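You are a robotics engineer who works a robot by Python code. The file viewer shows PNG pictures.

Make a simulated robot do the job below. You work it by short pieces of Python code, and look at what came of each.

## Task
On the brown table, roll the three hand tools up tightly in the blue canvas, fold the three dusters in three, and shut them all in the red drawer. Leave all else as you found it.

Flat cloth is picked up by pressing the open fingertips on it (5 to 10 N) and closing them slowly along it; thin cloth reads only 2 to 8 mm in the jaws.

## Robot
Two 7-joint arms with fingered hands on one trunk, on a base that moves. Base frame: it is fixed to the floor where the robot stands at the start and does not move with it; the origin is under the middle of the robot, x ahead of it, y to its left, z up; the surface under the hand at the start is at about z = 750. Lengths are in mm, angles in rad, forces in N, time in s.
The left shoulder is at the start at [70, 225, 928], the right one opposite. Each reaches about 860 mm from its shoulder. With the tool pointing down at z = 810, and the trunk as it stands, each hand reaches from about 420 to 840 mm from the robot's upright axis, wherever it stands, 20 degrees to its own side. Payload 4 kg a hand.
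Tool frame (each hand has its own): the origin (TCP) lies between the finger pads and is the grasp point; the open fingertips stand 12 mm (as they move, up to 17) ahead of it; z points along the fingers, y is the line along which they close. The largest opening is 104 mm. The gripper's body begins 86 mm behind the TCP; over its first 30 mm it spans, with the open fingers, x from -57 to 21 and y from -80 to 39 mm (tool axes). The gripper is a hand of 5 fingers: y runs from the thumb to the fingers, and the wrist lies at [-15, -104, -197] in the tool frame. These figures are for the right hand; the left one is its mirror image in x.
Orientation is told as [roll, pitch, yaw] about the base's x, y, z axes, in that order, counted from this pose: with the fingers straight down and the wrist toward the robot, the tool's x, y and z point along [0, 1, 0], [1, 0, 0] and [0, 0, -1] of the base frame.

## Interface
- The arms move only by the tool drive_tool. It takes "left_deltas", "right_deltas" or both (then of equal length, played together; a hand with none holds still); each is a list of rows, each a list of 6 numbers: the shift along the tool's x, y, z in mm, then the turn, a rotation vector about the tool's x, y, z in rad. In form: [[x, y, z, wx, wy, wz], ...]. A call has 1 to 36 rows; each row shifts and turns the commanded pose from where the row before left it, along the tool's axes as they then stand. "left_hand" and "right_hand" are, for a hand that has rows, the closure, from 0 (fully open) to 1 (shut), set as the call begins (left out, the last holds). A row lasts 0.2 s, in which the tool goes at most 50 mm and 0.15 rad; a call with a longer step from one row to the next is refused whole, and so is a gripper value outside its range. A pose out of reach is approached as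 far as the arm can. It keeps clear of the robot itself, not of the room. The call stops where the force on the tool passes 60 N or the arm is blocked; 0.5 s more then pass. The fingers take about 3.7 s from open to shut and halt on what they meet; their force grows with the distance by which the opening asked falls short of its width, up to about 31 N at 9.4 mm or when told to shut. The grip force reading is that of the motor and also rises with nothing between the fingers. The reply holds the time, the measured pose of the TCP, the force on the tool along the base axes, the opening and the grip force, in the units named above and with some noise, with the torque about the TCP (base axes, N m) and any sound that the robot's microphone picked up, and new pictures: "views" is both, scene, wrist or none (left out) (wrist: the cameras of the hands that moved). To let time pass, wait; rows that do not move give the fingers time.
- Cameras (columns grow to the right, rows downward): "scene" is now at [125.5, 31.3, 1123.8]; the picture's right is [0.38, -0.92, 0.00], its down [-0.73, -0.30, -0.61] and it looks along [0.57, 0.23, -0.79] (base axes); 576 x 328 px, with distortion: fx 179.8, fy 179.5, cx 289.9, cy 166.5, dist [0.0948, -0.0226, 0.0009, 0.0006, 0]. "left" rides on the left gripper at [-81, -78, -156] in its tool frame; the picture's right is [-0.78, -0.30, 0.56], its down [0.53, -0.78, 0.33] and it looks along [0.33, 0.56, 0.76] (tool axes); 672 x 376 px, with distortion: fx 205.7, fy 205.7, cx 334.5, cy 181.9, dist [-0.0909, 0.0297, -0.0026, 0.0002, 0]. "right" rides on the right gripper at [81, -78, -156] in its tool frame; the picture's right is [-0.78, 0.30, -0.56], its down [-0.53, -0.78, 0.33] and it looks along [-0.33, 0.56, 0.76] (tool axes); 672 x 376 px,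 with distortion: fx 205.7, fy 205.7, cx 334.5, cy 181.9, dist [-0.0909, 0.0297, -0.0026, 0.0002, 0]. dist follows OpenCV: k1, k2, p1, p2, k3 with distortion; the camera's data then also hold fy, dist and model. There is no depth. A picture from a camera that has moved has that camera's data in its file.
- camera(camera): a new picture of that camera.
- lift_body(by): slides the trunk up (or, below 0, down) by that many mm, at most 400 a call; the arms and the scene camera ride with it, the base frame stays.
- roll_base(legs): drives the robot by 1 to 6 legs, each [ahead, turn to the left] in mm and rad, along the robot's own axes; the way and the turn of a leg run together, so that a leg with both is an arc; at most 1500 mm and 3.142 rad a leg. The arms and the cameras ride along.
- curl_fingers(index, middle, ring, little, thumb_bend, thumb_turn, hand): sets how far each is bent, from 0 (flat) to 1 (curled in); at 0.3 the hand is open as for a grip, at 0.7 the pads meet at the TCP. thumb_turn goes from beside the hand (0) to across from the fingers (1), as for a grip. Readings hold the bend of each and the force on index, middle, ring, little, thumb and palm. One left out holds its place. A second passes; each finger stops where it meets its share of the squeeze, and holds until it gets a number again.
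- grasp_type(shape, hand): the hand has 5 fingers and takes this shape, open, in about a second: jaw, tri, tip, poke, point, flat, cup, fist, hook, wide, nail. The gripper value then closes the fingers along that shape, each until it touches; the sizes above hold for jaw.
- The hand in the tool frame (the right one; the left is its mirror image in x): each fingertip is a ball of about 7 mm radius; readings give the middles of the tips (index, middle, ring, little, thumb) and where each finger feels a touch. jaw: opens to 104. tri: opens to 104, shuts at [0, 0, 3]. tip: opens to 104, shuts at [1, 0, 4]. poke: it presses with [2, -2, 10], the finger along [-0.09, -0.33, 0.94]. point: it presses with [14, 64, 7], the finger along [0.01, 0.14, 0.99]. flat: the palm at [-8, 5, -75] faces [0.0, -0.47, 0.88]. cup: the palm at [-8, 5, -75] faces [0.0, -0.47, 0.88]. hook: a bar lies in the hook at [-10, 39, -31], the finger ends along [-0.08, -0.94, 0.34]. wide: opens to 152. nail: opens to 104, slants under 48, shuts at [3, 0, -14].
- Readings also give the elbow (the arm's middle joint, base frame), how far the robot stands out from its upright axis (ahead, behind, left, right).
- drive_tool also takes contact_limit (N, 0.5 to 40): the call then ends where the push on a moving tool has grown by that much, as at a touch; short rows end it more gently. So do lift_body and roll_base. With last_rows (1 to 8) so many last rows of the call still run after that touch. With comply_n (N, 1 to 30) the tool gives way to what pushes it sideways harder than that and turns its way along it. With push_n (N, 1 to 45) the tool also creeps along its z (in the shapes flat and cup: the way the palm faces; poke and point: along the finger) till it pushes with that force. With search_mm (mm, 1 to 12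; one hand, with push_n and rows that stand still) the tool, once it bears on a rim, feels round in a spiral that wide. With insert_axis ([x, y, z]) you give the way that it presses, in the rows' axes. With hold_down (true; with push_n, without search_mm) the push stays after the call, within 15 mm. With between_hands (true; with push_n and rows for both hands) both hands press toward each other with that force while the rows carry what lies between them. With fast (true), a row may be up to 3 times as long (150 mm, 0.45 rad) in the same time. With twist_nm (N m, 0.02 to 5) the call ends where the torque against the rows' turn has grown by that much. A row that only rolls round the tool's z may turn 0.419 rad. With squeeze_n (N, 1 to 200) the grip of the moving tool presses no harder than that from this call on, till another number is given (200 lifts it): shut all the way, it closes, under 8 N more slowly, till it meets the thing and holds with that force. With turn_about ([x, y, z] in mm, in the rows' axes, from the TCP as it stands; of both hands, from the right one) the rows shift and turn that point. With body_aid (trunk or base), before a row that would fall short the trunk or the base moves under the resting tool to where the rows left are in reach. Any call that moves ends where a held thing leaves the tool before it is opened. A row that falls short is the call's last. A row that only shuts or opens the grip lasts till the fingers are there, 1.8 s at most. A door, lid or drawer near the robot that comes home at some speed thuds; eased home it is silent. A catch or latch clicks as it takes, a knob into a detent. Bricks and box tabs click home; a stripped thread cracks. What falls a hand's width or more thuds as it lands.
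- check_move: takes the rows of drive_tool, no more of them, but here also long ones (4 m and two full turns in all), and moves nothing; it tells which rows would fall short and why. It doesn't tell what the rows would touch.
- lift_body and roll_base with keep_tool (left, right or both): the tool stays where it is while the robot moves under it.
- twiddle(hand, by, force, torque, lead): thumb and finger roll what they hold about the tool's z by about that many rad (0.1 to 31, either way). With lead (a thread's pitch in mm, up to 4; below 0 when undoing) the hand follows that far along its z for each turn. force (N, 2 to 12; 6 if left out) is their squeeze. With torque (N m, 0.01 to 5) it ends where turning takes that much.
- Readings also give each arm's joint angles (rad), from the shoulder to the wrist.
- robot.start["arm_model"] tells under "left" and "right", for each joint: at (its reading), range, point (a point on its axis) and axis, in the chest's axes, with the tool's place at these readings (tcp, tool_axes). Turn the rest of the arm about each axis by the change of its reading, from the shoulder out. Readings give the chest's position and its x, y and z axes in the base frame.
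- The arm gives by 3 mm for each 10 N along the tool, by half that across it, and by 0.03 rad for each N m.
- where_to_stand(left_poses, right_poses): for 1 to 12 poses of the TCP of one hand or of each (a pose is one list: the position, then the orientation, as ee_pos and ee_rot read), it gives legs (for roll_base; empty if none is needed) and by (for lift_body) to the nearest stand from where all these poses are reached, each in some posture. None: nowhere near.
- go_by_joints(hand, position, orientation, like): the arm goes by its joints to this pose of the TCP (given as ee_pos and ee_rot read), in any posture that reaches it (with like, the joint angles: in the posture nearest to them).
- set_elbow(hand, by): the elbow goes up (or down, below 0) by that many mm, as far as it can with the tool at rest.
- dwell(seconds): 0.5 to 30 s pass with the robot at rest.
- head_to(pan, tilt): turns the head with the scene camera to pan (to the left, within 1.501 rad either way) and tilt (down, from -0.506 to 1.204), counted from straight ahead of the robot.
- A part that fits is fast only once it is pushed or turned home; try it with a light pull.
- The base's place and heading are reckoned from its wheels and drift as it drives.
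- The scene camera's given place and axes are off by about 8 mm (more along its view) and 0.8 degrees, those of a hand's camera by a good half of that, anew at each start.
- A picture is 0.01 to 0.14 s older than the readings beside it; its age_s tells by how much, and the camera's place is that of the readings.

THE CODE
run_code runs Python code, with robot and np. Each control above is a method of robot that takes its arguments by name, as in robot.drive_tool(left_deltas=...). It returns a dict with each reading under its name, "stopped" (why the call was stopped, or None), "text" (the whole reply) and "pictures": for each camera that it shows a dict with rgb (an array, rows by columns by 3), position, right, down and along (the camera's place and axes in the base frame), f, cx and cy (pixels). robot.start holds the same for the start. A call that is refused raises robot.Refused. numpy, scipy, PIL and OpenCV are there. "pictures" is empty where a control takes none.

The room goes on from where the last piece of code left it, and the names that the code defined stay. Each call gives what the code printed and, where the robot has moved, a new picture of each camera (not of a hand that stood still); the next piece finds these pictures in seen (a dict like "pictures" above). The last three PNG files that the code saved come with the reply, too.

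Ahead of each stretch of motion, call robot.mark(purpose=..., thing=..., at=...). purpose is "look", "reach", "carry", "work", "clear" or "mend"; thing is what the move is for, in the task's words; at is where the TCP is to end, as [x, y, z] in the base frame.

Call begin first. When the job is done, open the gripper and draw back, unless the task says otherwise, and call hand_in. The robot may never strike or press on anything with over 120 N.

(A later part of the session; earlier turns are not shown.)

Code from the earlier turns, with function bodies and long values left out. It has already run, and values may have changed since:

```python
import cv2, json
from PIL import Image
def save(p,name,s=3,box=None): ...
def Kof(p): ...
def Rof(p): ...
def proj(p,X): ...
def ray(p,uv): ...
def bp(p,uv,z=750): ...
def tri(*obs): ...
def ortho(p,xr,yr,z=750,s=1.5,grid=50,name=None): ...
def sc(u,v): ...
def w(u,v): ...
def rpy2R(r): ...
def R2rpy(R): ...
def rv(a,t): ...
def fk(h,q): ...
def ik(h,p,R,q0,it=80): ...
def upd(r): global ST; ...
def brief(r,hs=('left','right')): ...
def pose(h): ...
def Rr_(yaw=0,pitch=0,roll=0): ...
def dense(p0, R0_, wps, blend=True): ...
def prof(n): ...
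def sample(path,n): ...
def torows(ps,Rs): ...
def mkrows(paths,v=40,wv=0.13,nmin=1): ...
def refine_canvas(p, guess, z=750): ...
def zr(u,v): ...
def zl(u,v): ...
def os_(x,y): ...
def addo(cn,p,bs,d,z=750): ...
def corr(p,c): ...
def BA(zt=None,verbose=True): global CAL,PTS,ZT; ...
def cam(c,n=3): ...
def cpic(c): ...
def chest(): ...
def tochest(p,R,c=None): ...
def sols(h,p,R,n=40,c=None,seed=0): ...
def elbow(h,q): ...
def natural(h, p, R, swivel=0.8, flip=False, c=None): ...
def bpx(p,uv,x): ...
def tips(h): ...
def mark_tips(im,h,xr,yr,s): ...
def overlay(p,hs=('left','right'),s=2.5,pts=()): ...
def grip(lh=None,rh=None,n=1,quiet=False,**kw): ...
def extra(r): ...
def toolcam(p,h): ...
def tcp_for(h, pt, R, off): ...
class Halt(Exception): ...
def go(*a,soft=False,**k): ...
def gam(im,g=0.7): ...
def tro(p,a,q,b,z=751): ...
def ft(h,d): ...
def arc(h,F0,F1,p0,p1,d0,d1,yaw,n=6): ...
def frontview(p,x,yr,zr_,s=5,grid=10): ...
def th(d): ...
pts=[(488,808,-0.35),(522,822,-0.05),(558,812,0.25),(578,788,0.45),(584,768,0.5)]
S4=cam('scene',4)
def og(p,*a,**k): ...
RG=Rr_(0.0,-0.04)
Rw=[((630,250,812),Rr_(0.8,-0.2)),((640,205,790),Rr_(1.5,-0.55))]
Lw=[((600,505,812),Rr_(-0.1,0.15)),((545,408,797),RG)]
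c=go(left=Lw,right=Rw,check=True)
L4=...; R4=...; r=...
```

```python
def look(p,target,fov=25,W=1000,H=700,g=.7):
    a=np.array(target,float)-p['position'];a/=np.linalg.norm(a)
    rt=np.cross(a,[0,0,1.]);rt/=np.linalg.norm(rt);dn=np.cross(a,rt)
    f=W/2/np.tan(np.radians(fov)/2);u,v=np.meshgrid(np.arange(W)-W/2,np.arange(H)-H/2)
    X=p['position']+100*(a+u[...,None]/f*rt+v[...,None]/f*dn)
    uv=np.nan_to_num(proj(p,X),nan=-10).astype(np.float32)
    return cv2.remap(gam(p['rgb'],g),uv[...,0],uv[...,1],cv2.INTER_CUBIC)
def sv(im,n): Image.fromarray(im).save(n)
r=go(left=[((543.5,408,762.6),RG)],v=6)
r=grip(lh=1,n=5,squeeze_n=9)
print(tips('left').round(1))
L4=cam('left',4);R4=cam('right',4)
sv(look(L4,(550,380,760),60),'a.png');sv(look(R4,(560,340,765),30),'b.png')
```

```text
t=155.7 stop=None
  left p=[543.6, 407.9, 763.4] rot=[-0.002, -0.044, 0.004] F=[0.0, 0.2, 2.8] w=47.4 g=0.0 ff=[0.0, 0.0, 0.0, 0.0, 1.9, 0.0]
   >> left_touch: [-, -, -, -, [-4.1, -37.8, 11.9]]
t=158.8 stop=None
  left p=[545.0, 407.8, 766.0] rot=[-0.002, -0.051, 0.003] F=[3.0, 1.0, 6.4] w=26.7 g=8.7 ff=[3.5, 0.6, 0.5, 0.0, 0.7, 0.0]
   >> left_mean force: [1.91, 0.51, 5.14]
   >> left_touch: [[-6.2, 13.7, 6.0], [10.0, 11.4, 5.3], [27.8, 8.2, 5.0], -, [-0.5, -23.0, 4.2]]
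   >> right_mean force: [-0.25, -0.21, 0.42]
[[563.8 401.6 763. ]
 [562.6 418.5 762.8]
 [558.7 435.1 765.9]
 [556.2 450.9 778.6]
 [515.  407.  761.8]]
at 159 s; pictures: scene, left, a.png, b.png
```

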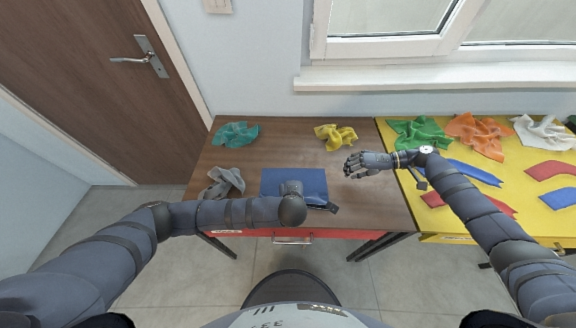

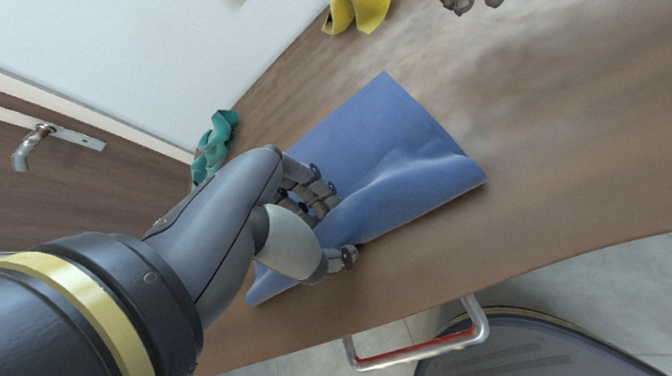

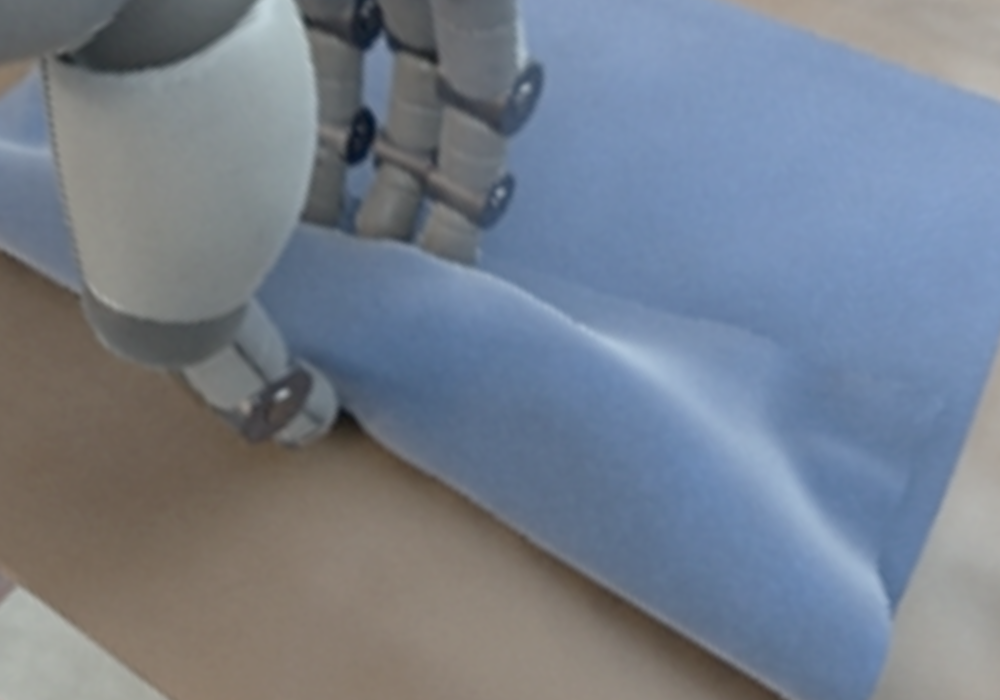

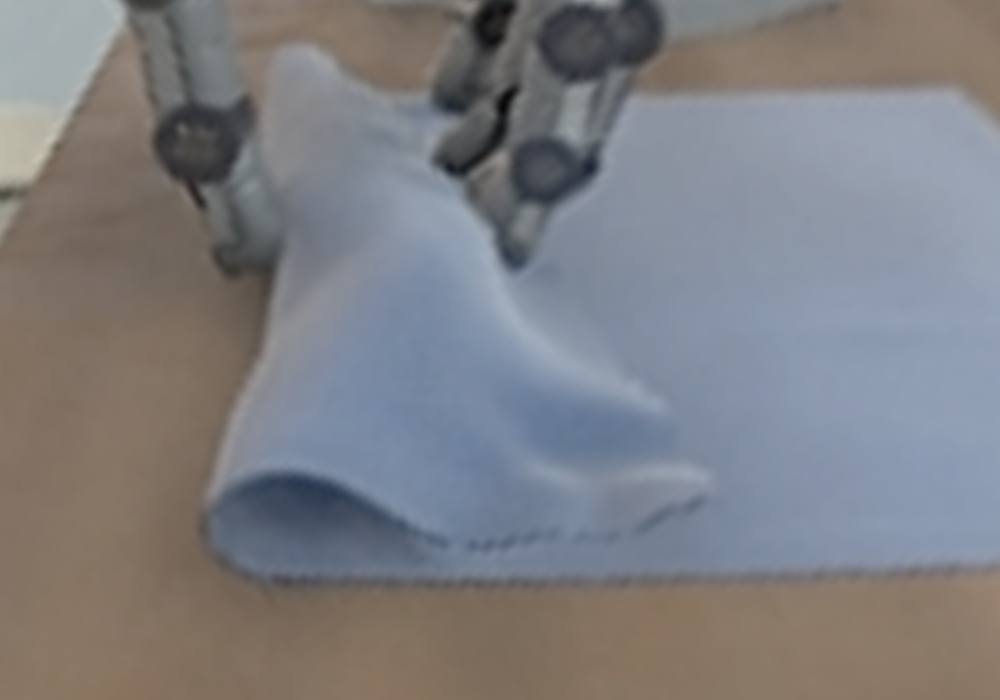

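```python
robot.mark(purpose='work',thing='blue canvas with the hand tools',at=[575,408,785])
r=go(left=[((545,408,760.5),None)],v=2.5,hold=2)
print(tips('left').round(1))
def about(h,off,seq,yaw=0.):
    return [(tcp_for(h,c,Rr_(yaw,p),off),Rr_(yaw,p)) for c,p in seq]
OFF=np.array([0,-5.5,3.5])
Lw=about('left',OFF,[((546,407,771),0.1),((556,407,781),0.35)])
r=go(left=Lw,v=5,wv=0.07,soft=True)
print(tips('left').round(1))
L4=cam('left',4);R4=cam('right',4)
sv(look(L4,(560,380,765),60),'a.png');sv(look(R4,(560,340,770),30),'b.png')
```

```text
t=160.3 stop=None
  left p=[546.7, 407.7, 765.5] rot=[-0.004, -0.056, 0.004] F=[3.8, 1.8, 14.8] w=26.4 g=8.8 ff=[4.0, 0.8, 0.7, 0.0, 0.9, 0.0]
   >> left_mean force: [3.91, 1.87, 14.87]
   >> left_touch: [[-6.5, 12.6, 5.3], [10.4, 11.4, 5.9], [26.9, 8.2, 4.2], -, [-0.3, -23.1, 3.6]]
   >> right_mean force: [-0.25, -0.19, 0.42]
[[564.9 401.9 762. ]
 [564.2 418.9 762.6]
 [560.4 435.1 765.4]
 [556.6 450.8 778. ]
 [516.7 406.9 761.1]]
t=162.6 stop=None
  left p=[558.6, 406.6, 774.2] rot=[-0.002, 0.363, 0.0] F=[1.5, -1.3, 1.2] w=18.0 g=9.2 ff=[0.0, 0.1, 0.0, 0.0, 0.1, 0.0]
[[565.8 401.4 768.6]
 [568.  417.5 767.7]
 [567.  434.6 770.4]
 [572.  449.5 782.1]
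 [544.  405.3 778.6]]
at 164 s; pictures: scene, left, a.png, b.png
```

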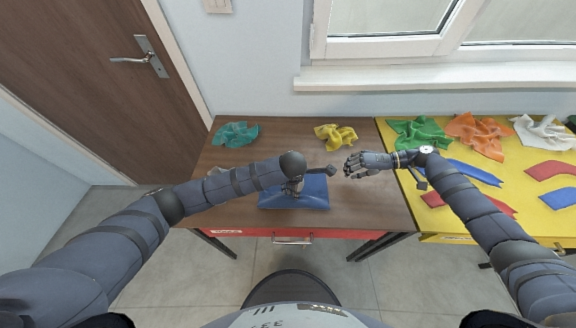

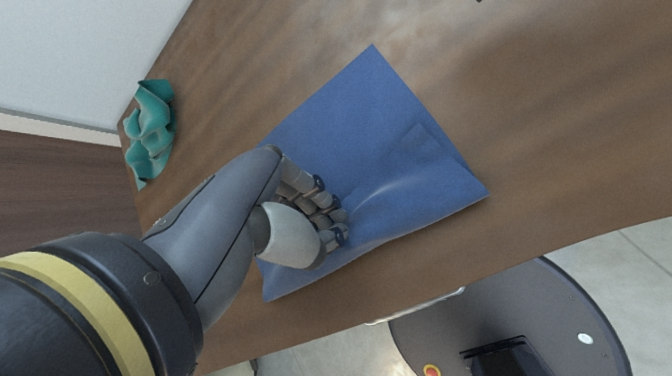

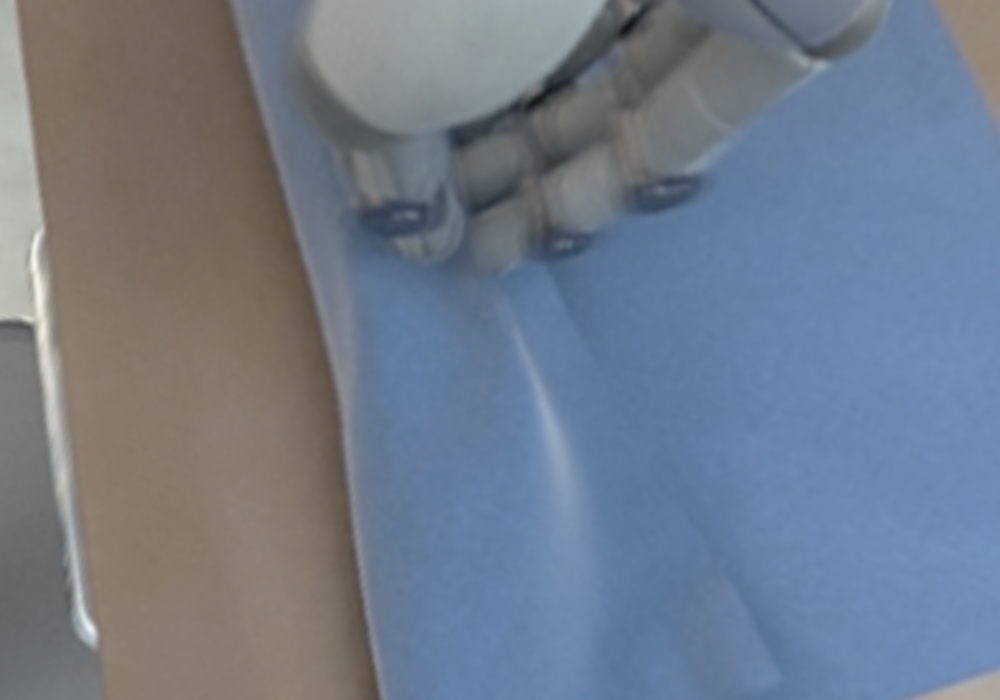

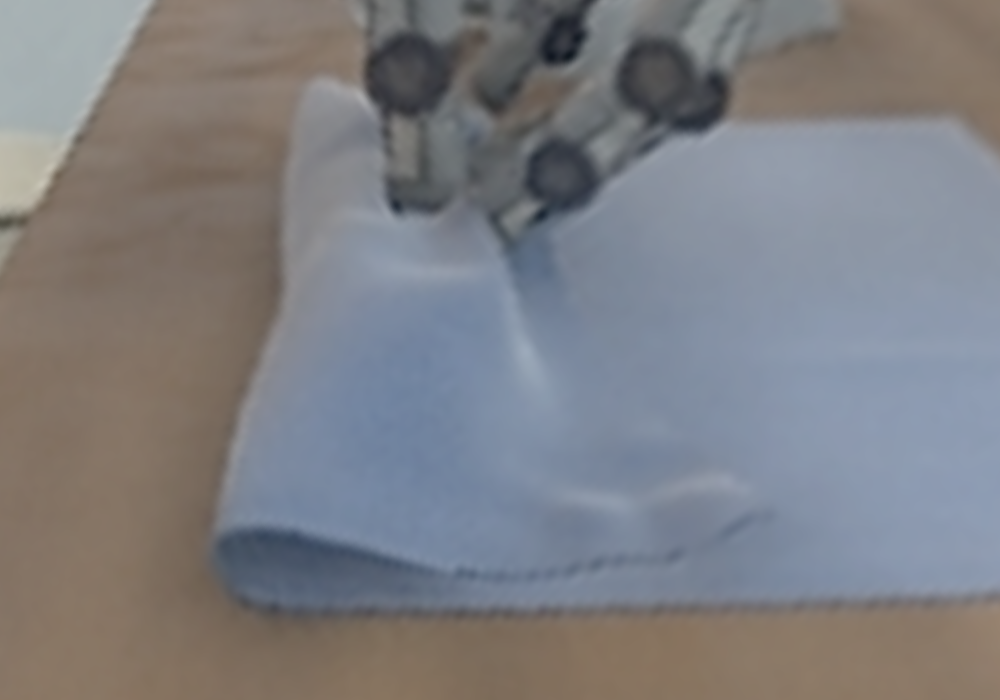

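```python
r=upd(robot.dwell(seconds=0.5));brief(r,['left']);print(tips('left').round(1))
L4=cam('left',5);R4=cam('right',5);S4=cam('scene',5)
og(L4,(480,720),(260,580),z=760,s=4,grid=20,name='a.png')
sv(look(R4,(560,340,770),30),'b.png')
og(S4,(480,720),(260,580),z=760,s=4,grid=20,name='c.png');
```

```text
t=164.5 stop=None
  left p=[559.6, 406.5, 776.4] rot=[-0.004, 0.363, -0.002] F=[1.6, -1.2, 3.5] w=0.9 g=8.6 ff=[0.0, 0.0, 0.0, 0.0, 0.9, 0.0]
[[560.5 401.1 771.8]
 [558.7 417.3 773.3]
 [567.4 433.  774.1]
 [565.2 449.2 786.5]
 [549.4 405.3 777.6]]
at 165 s; pictures: scene, left, a.png, b.png, c.png
```

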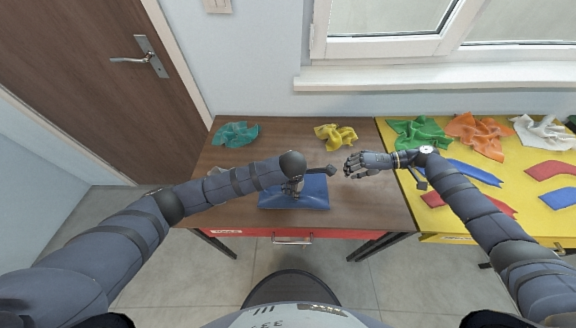

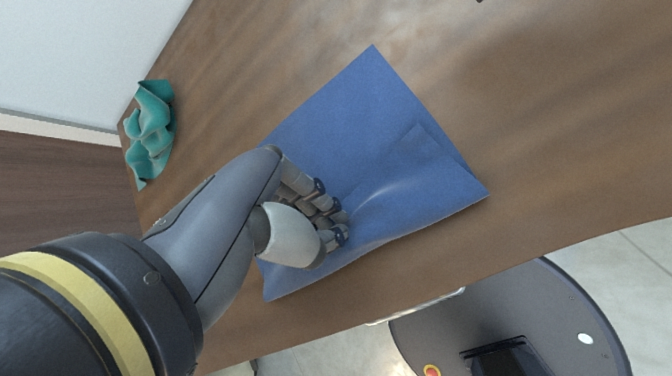

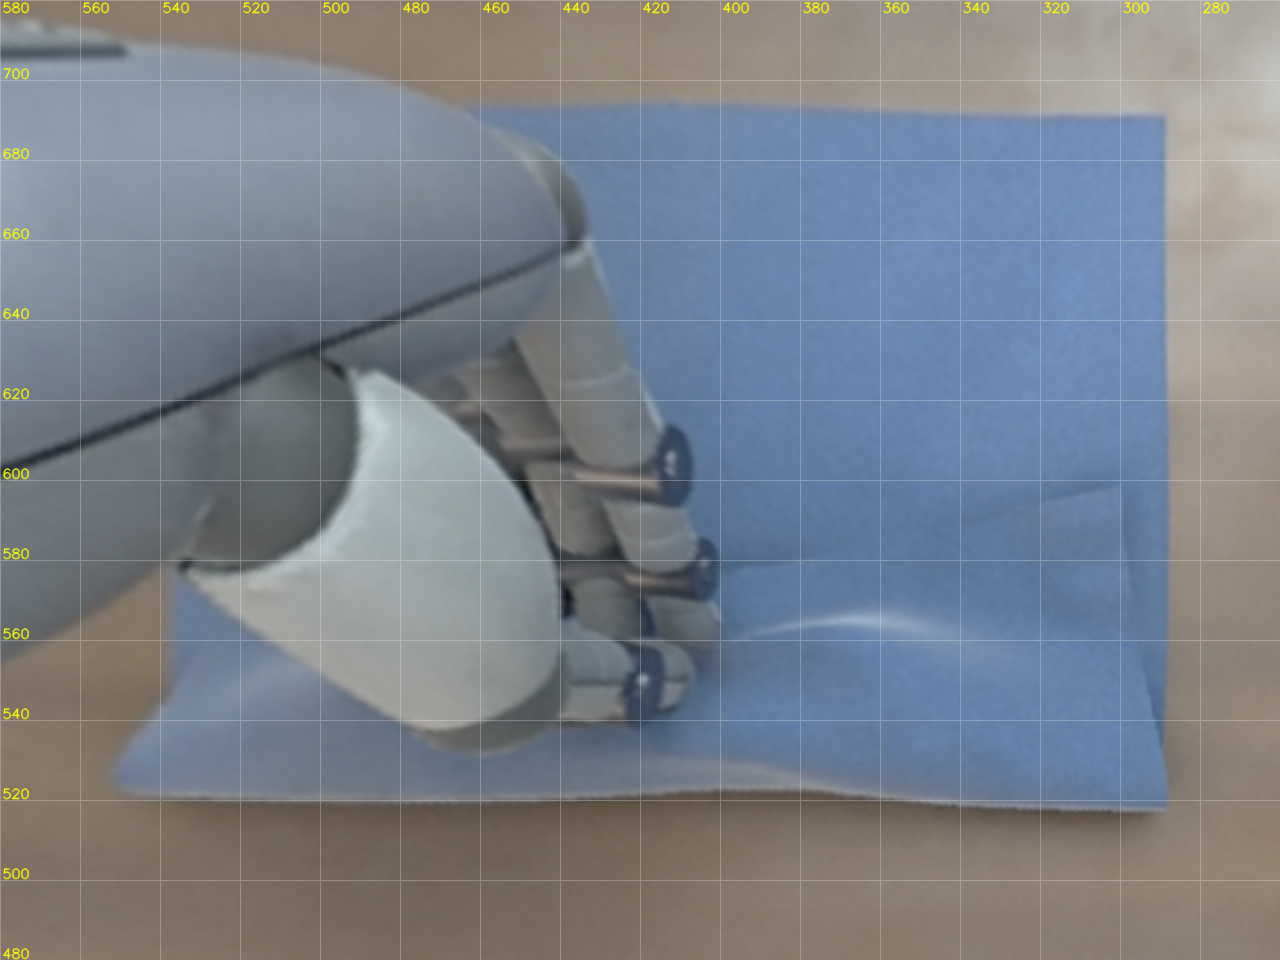

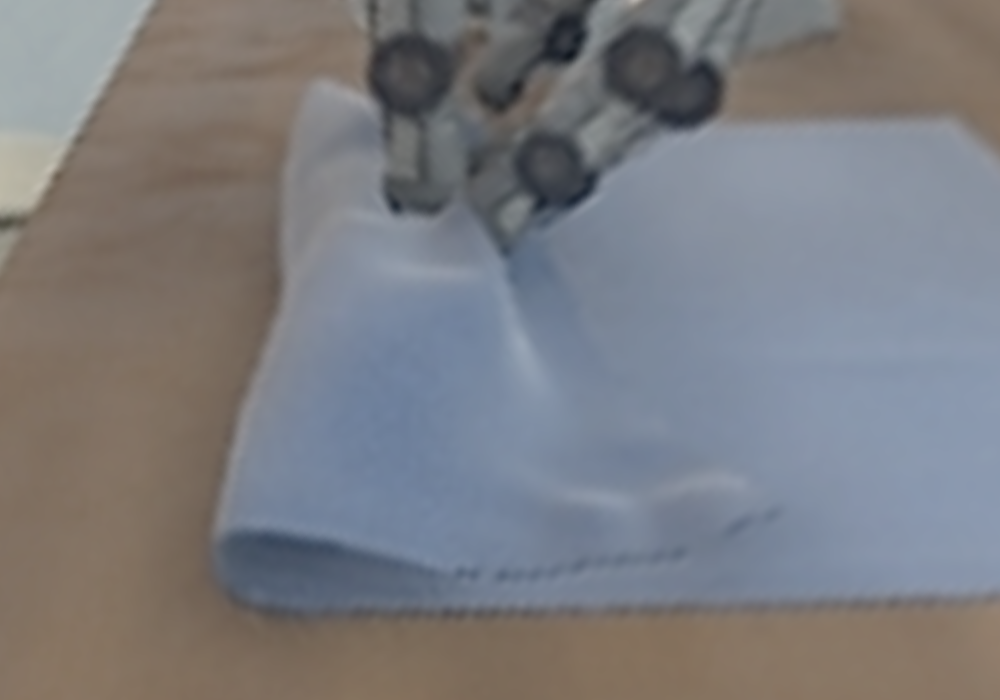

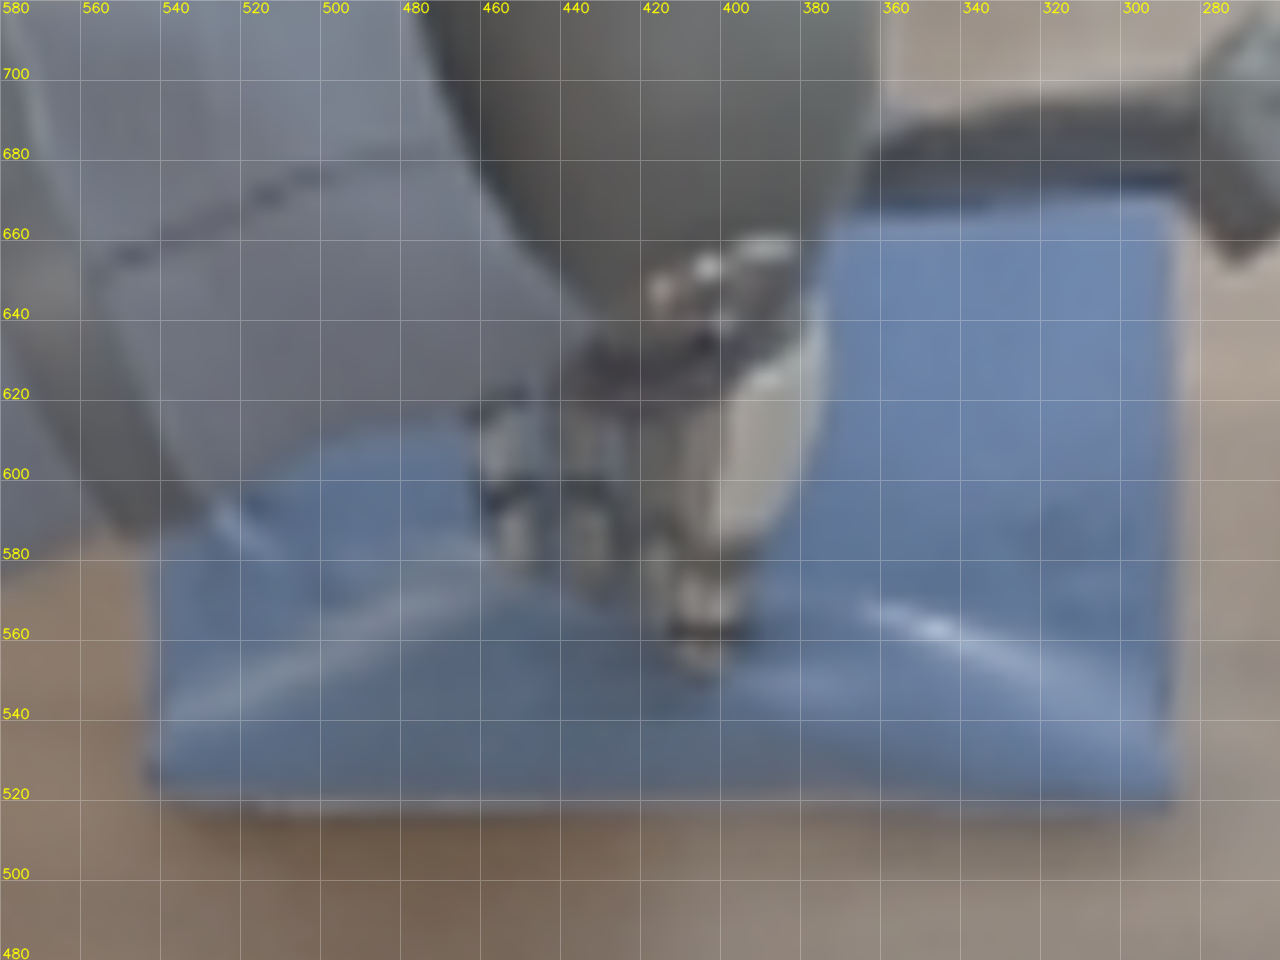

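```python
robot.mark(purpose='mend',thing='blue canvas with the hand tools',at=[500,412,830])
r=go(left=[((559,406.5,780),None)],lh=0.8,nmin=2,hold=3,quiet=True,soft=True,squeeze_n=200)
r=go(left=[((556,407,805),Rr_(0,0.25)),((520,408,840),Rr_(0,-0.2))],v=25,soft=True)
r=upd(robot.grasp_type(shape='flat',hand='left'));print(r['left_fingertips'],r['left_bend'])
L4=cam('left',5);R4=cam('right',5);S4=cam('scene',5)
og(L4,(480,720),(260,580),z=760,s=4,grid=20,name='a.png')
sv(look(R4,(560,340,790),45),'b.png')
```

```text
t=167.5 stop=None
  left p=[519.9, 407.7, 840.8] rot=[0.003, -0.201, -0.003] F=[0.8, 1.0, 0.2] w=20.1 g=0.1 ff=[0.1, 0.0, 0.0, 0.0, 0.0, 0.1]
[[-11.3, 92.5, -20.8], [11.2, 100.7, -13.9], [33.0, 91.6, -18.3], [55.2, 71.8, -31.6], [-45.3, 54.1, -45.7]] [0.04, 0.04, 0.05, 0.07, 0.32, 0.09]
at 168 s; pictures: scene, left, a.png, b.png
```

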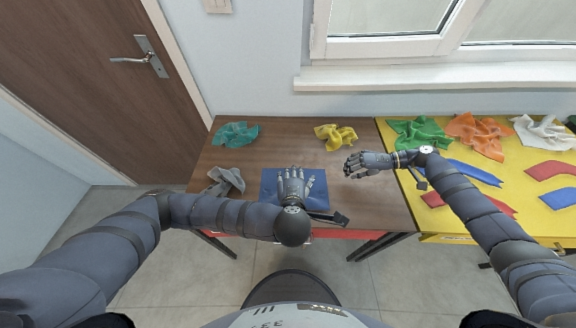

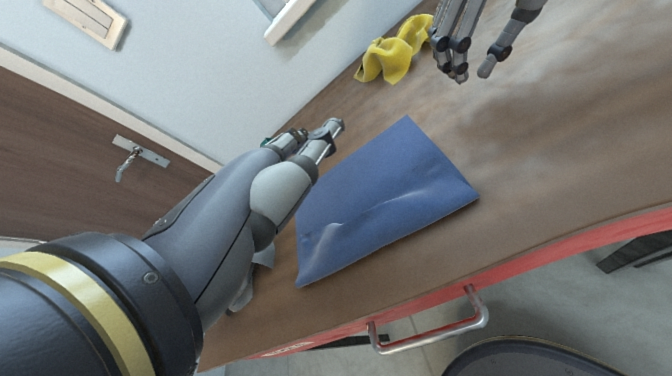

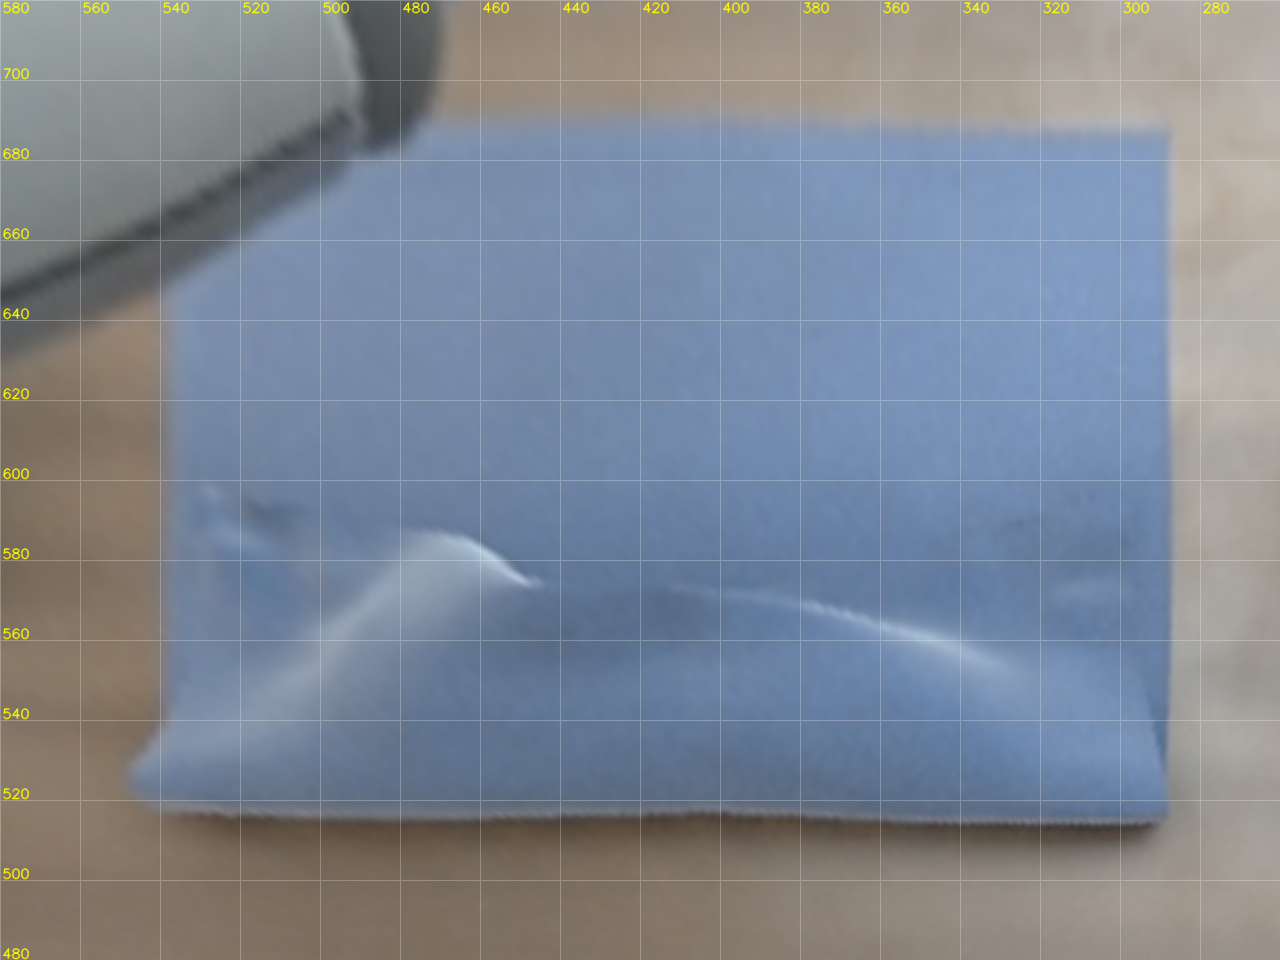

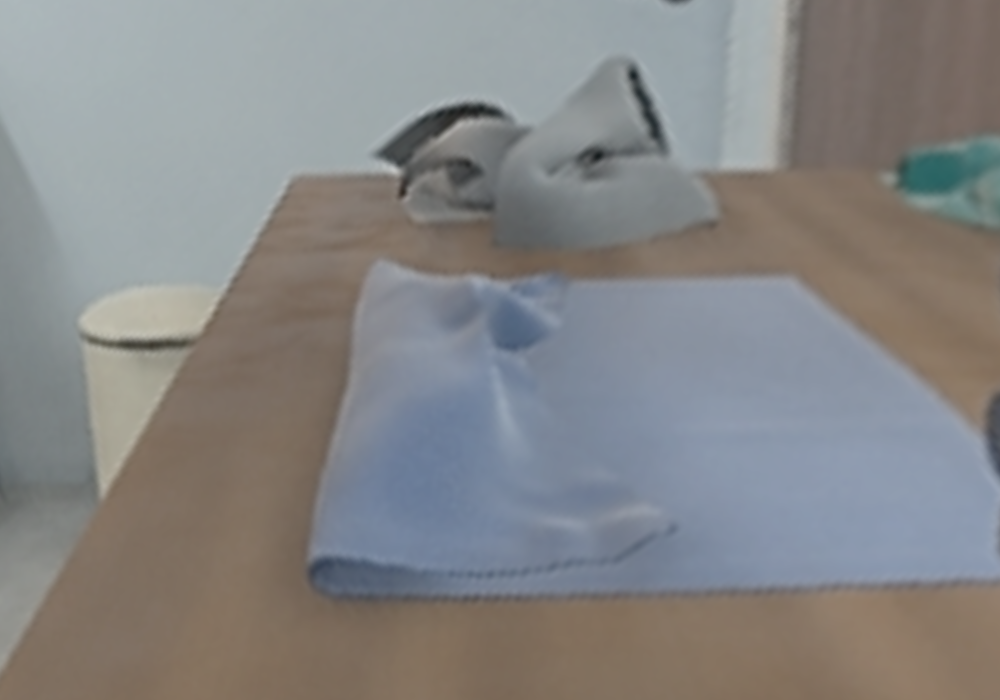

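```python
robot.mark(purpose='reach',thing='blue canvas',at=[655,317,763])
upd(robot.grasp_type(shape='jaw',hand='left'))
RL,RR=Rr_(-0.13,-0.02),Rr_(0.13,-0.02)
Lw=[((590,480,830),Rr_(-0.08,-0.1)),((654,514,785),RL)];Rw=[((648,250,810),Rr_(0.8,-0.25)),((654,314,785),RR)]
c=go(left=Lw,right=Rw,check=True)
r=go(left=Lw,right=Rw,lh=0.48,rh=0.48,v=30)
L4=cam('left',4);R4=cam('right',4)
a=mark_tips(mark_tips(og(L4,(480,740),(260,580),z=752,s=3,grid=20),'left',(480,740),(260,580),3),'right',(480,740),(260,580),3)
b=mark_tips(mark_tips(og(R4,(480,740),(260,580),z=752,s=3,grid=20),'left',(480,740),(260,580),3),'right',(480,740),(260,580),3)
sv(a,'a.png');sv(b,'b.png')
```

```text
13 rows: every row is in reach
left fingertips at the last pose, as now bent (base frame): [[711.0, 501.0, 783.0], [715.0, 518.0, 782.0], [717.0, 535.0, 786.0], [716.0, 551.0, 805.0], [595.0, 522.0, 781.0]]
right fingertips at the last pose, as now bent (base frame): [[668.0, 322.0, 781.0], [671.0, 306.0, 781.0], [673.0, 290.0, 785.0], [677.0, 275.0, 797.0], [638.0, 312.0, 782.0]]
t=172.9 stop=None
  left p=[653.9, 514.8, 785.1] rot=[-0.005, -0.028, -0.124] F=[0.4, -0.7, 0.3] w=53.6 g=0.0 ff=[0.0, 0.1, 0.0, 0.0, 0.0, 0.0]
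  right p=[653.7, 314.4, 785.0] rot=[0.002, -0.026, 0.131] F=[-0.9, -1.3, -0.2] w=54.2 g=0.1 ff=[0.0, 0.0, 0.0, 0.0, 0.0, 0.0]
at 173 s; pictures: scene, right, left, a.png, b.png
```

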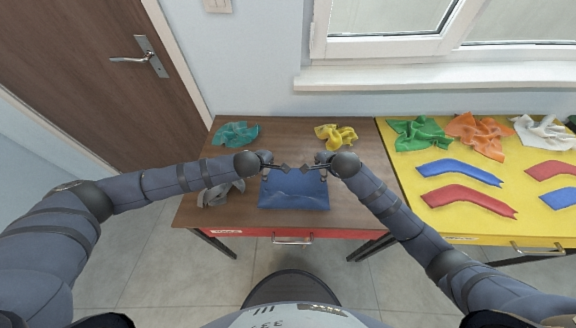

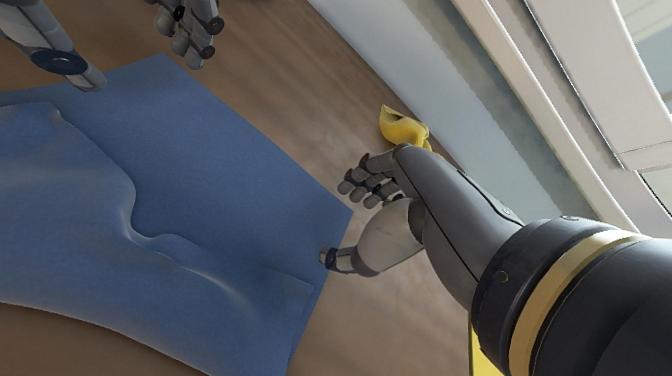

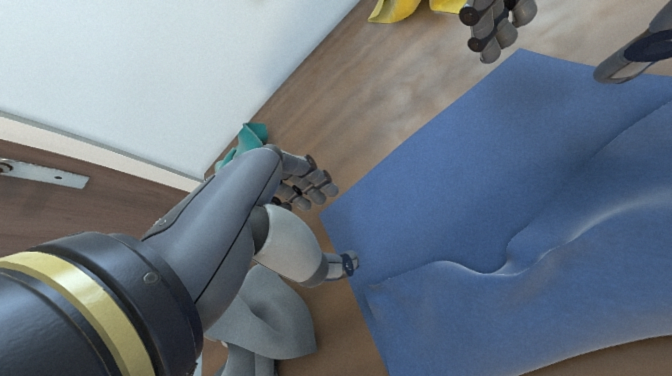

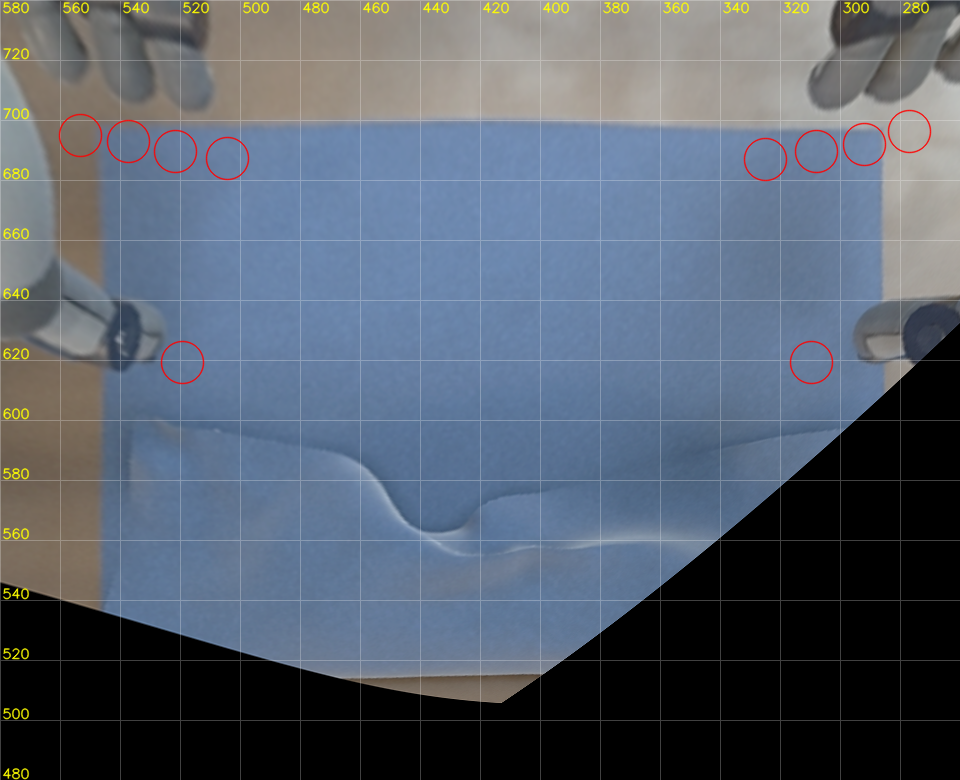

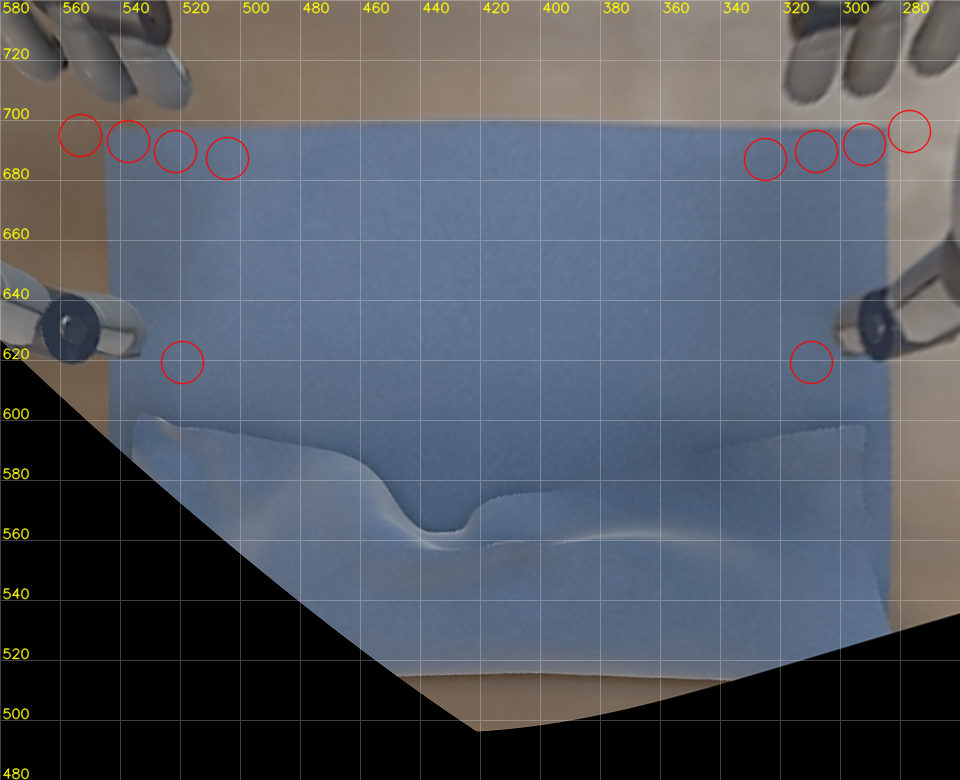

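```python
r=go(left=[((655,513,764.5),RL)],right=[((655,316,764.5),RR)],v=8,quiet=True)
r=upd(robot.drive_tool(left_deltas=[[0.]*6]*5,right_deltas=[[0.]*6]*5,push_n=7));brief(r)
pl,pr=pose('left')[0],pose('right')[0]
robot.mark(purpose='work',thing='blue canvas',at=[633,316,762])
r=go(left=[(pl+[-22,0,0],None)],right=[(pr+[-22,0,0],None)],nmin=13,hold=5,lh=1,rh=1,push_n=7,squeeze_n=7.5,soft=True)
print(tips('left').round(1)[[0,1,4]],tips('right').round(1)[[0,1,4]])
L4=cam('left',4);R4=cam('right',4)
sv(look(L4,(630,330,765),50),'a.png');sv(look(R4,(630,500,765),50),'b.png')
```

```text
t=175.7 stop=None
  left p=[655.2, 512.8, 762.1] rot=[0.002, -0.012, -0.131] F=[0.7, 0.1, 5.9] w=54.2 g=0.2 ff=[0.1, 0.0, 0.0, 0.0, 0.3, 0.0]
  right p=[655.0, 316.4, 761.7] rot=[0.003, -0.014, 0.134] F=[0.8, -2.1, 6.5] w=54.2 g=0.0 ff=[0.1, 0.0, 0.1, 0.1, 0.0, 0.0]
t=182.4 stop=None
  left p=[633.9, 513.0, 761.5] rot=[0.002, -0.021, -0.131] F=[3.6, -0.4, 6.0] w=0.0 g=7.3 ff=[0.0, 0.1, 0.0, 0.0, 0.8, 0.1]
  right p=[634.4, 316.7, 761.6] rot=[-0.005, -0.024, 0.134] F=[0.7, -1.3, 7.7] w=0.0 g=7.2 ff=[0.1, 0.0, 0.0, 0.1, 0.0, 0.0]
   >> left_mean force: [3.12, 0.25, 7.02]
   >> left_touch: [-, -, -, -, [-2.7, -18.4, 12.3]]
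   >> right_mean force: [1.03, -1.42, 7.34]
[[632.4 506.7 758.2]
 [632.2 523.7 758.6]
 [618.7 515.2 759.1]] [[636.7 323.3 757.4]
 [634.4 305.9 757.4]
 [630.4 314.9 758.7]]
at 182 s; pictures: scene, right, left, a.png, b.png
```

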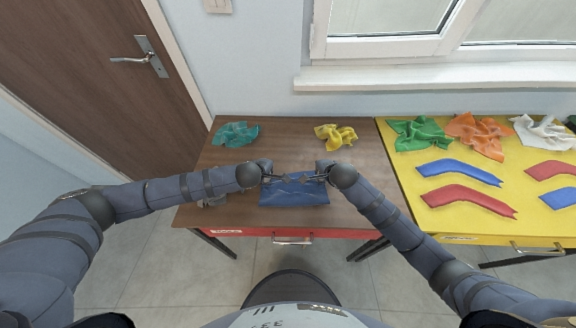

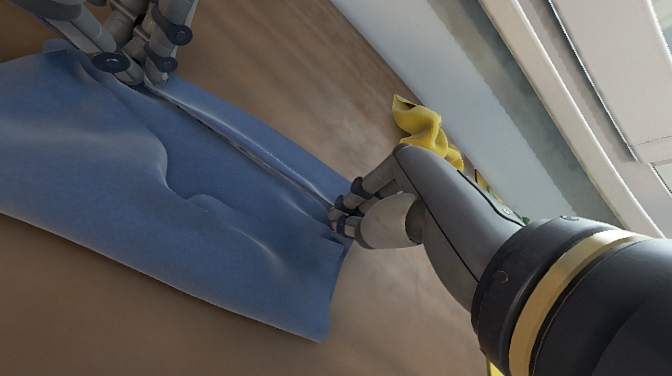

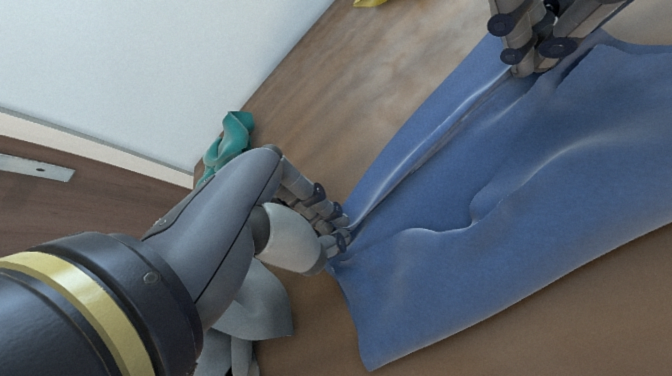

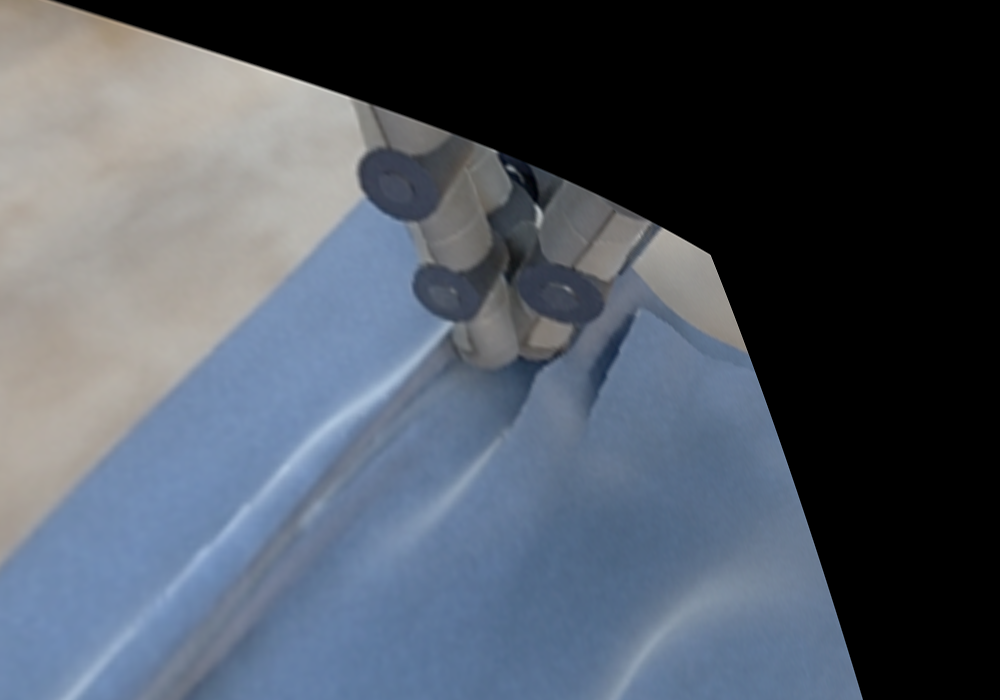

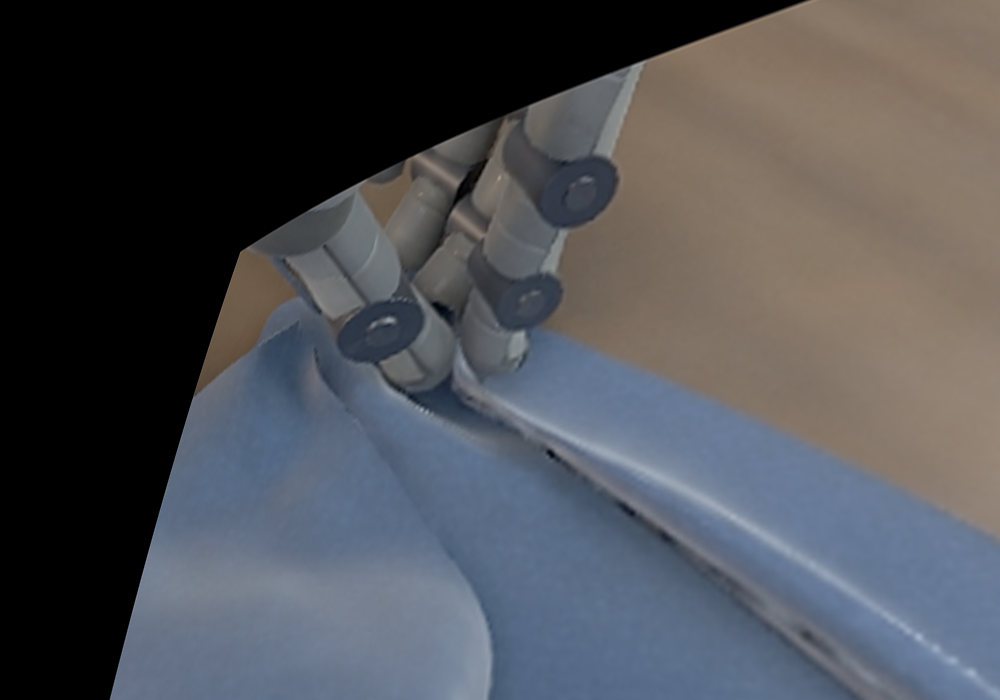

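```python
r=go(left=[((630,513,787),None)],right=[((630,316.5,787),None)],v=6,soft=True)
L4=cam('left',4);R4=cam('right',4)
sv(look(L4,(620,400,760),90,1300,900),'a.png');sv(look(R4,(620,430,760),90,1300,900),'b.png')
```

```text
t=184.1 stop=None
  left p=[629.5, 513.4, 783.3] rot=[0.002, -0.016, -0.131] F=[1.2, 0.1, -0.8] w=0.0 g=7.3 ff=[0.1, 0.0, 0.0, 0.0, 0.1, 0.0]
  right p=[628.9, 315.7, 782.6] rot=[-0.005, -0.017, 0.134] F=[-0.7, -1.2, -0.5] w=0.0 g=2.9 ff=[0.1, 0.1, 0.0, 0.0, 0.1, 0.1]
at 184 s; pictures: scene, right, left, a.png, b.png
```

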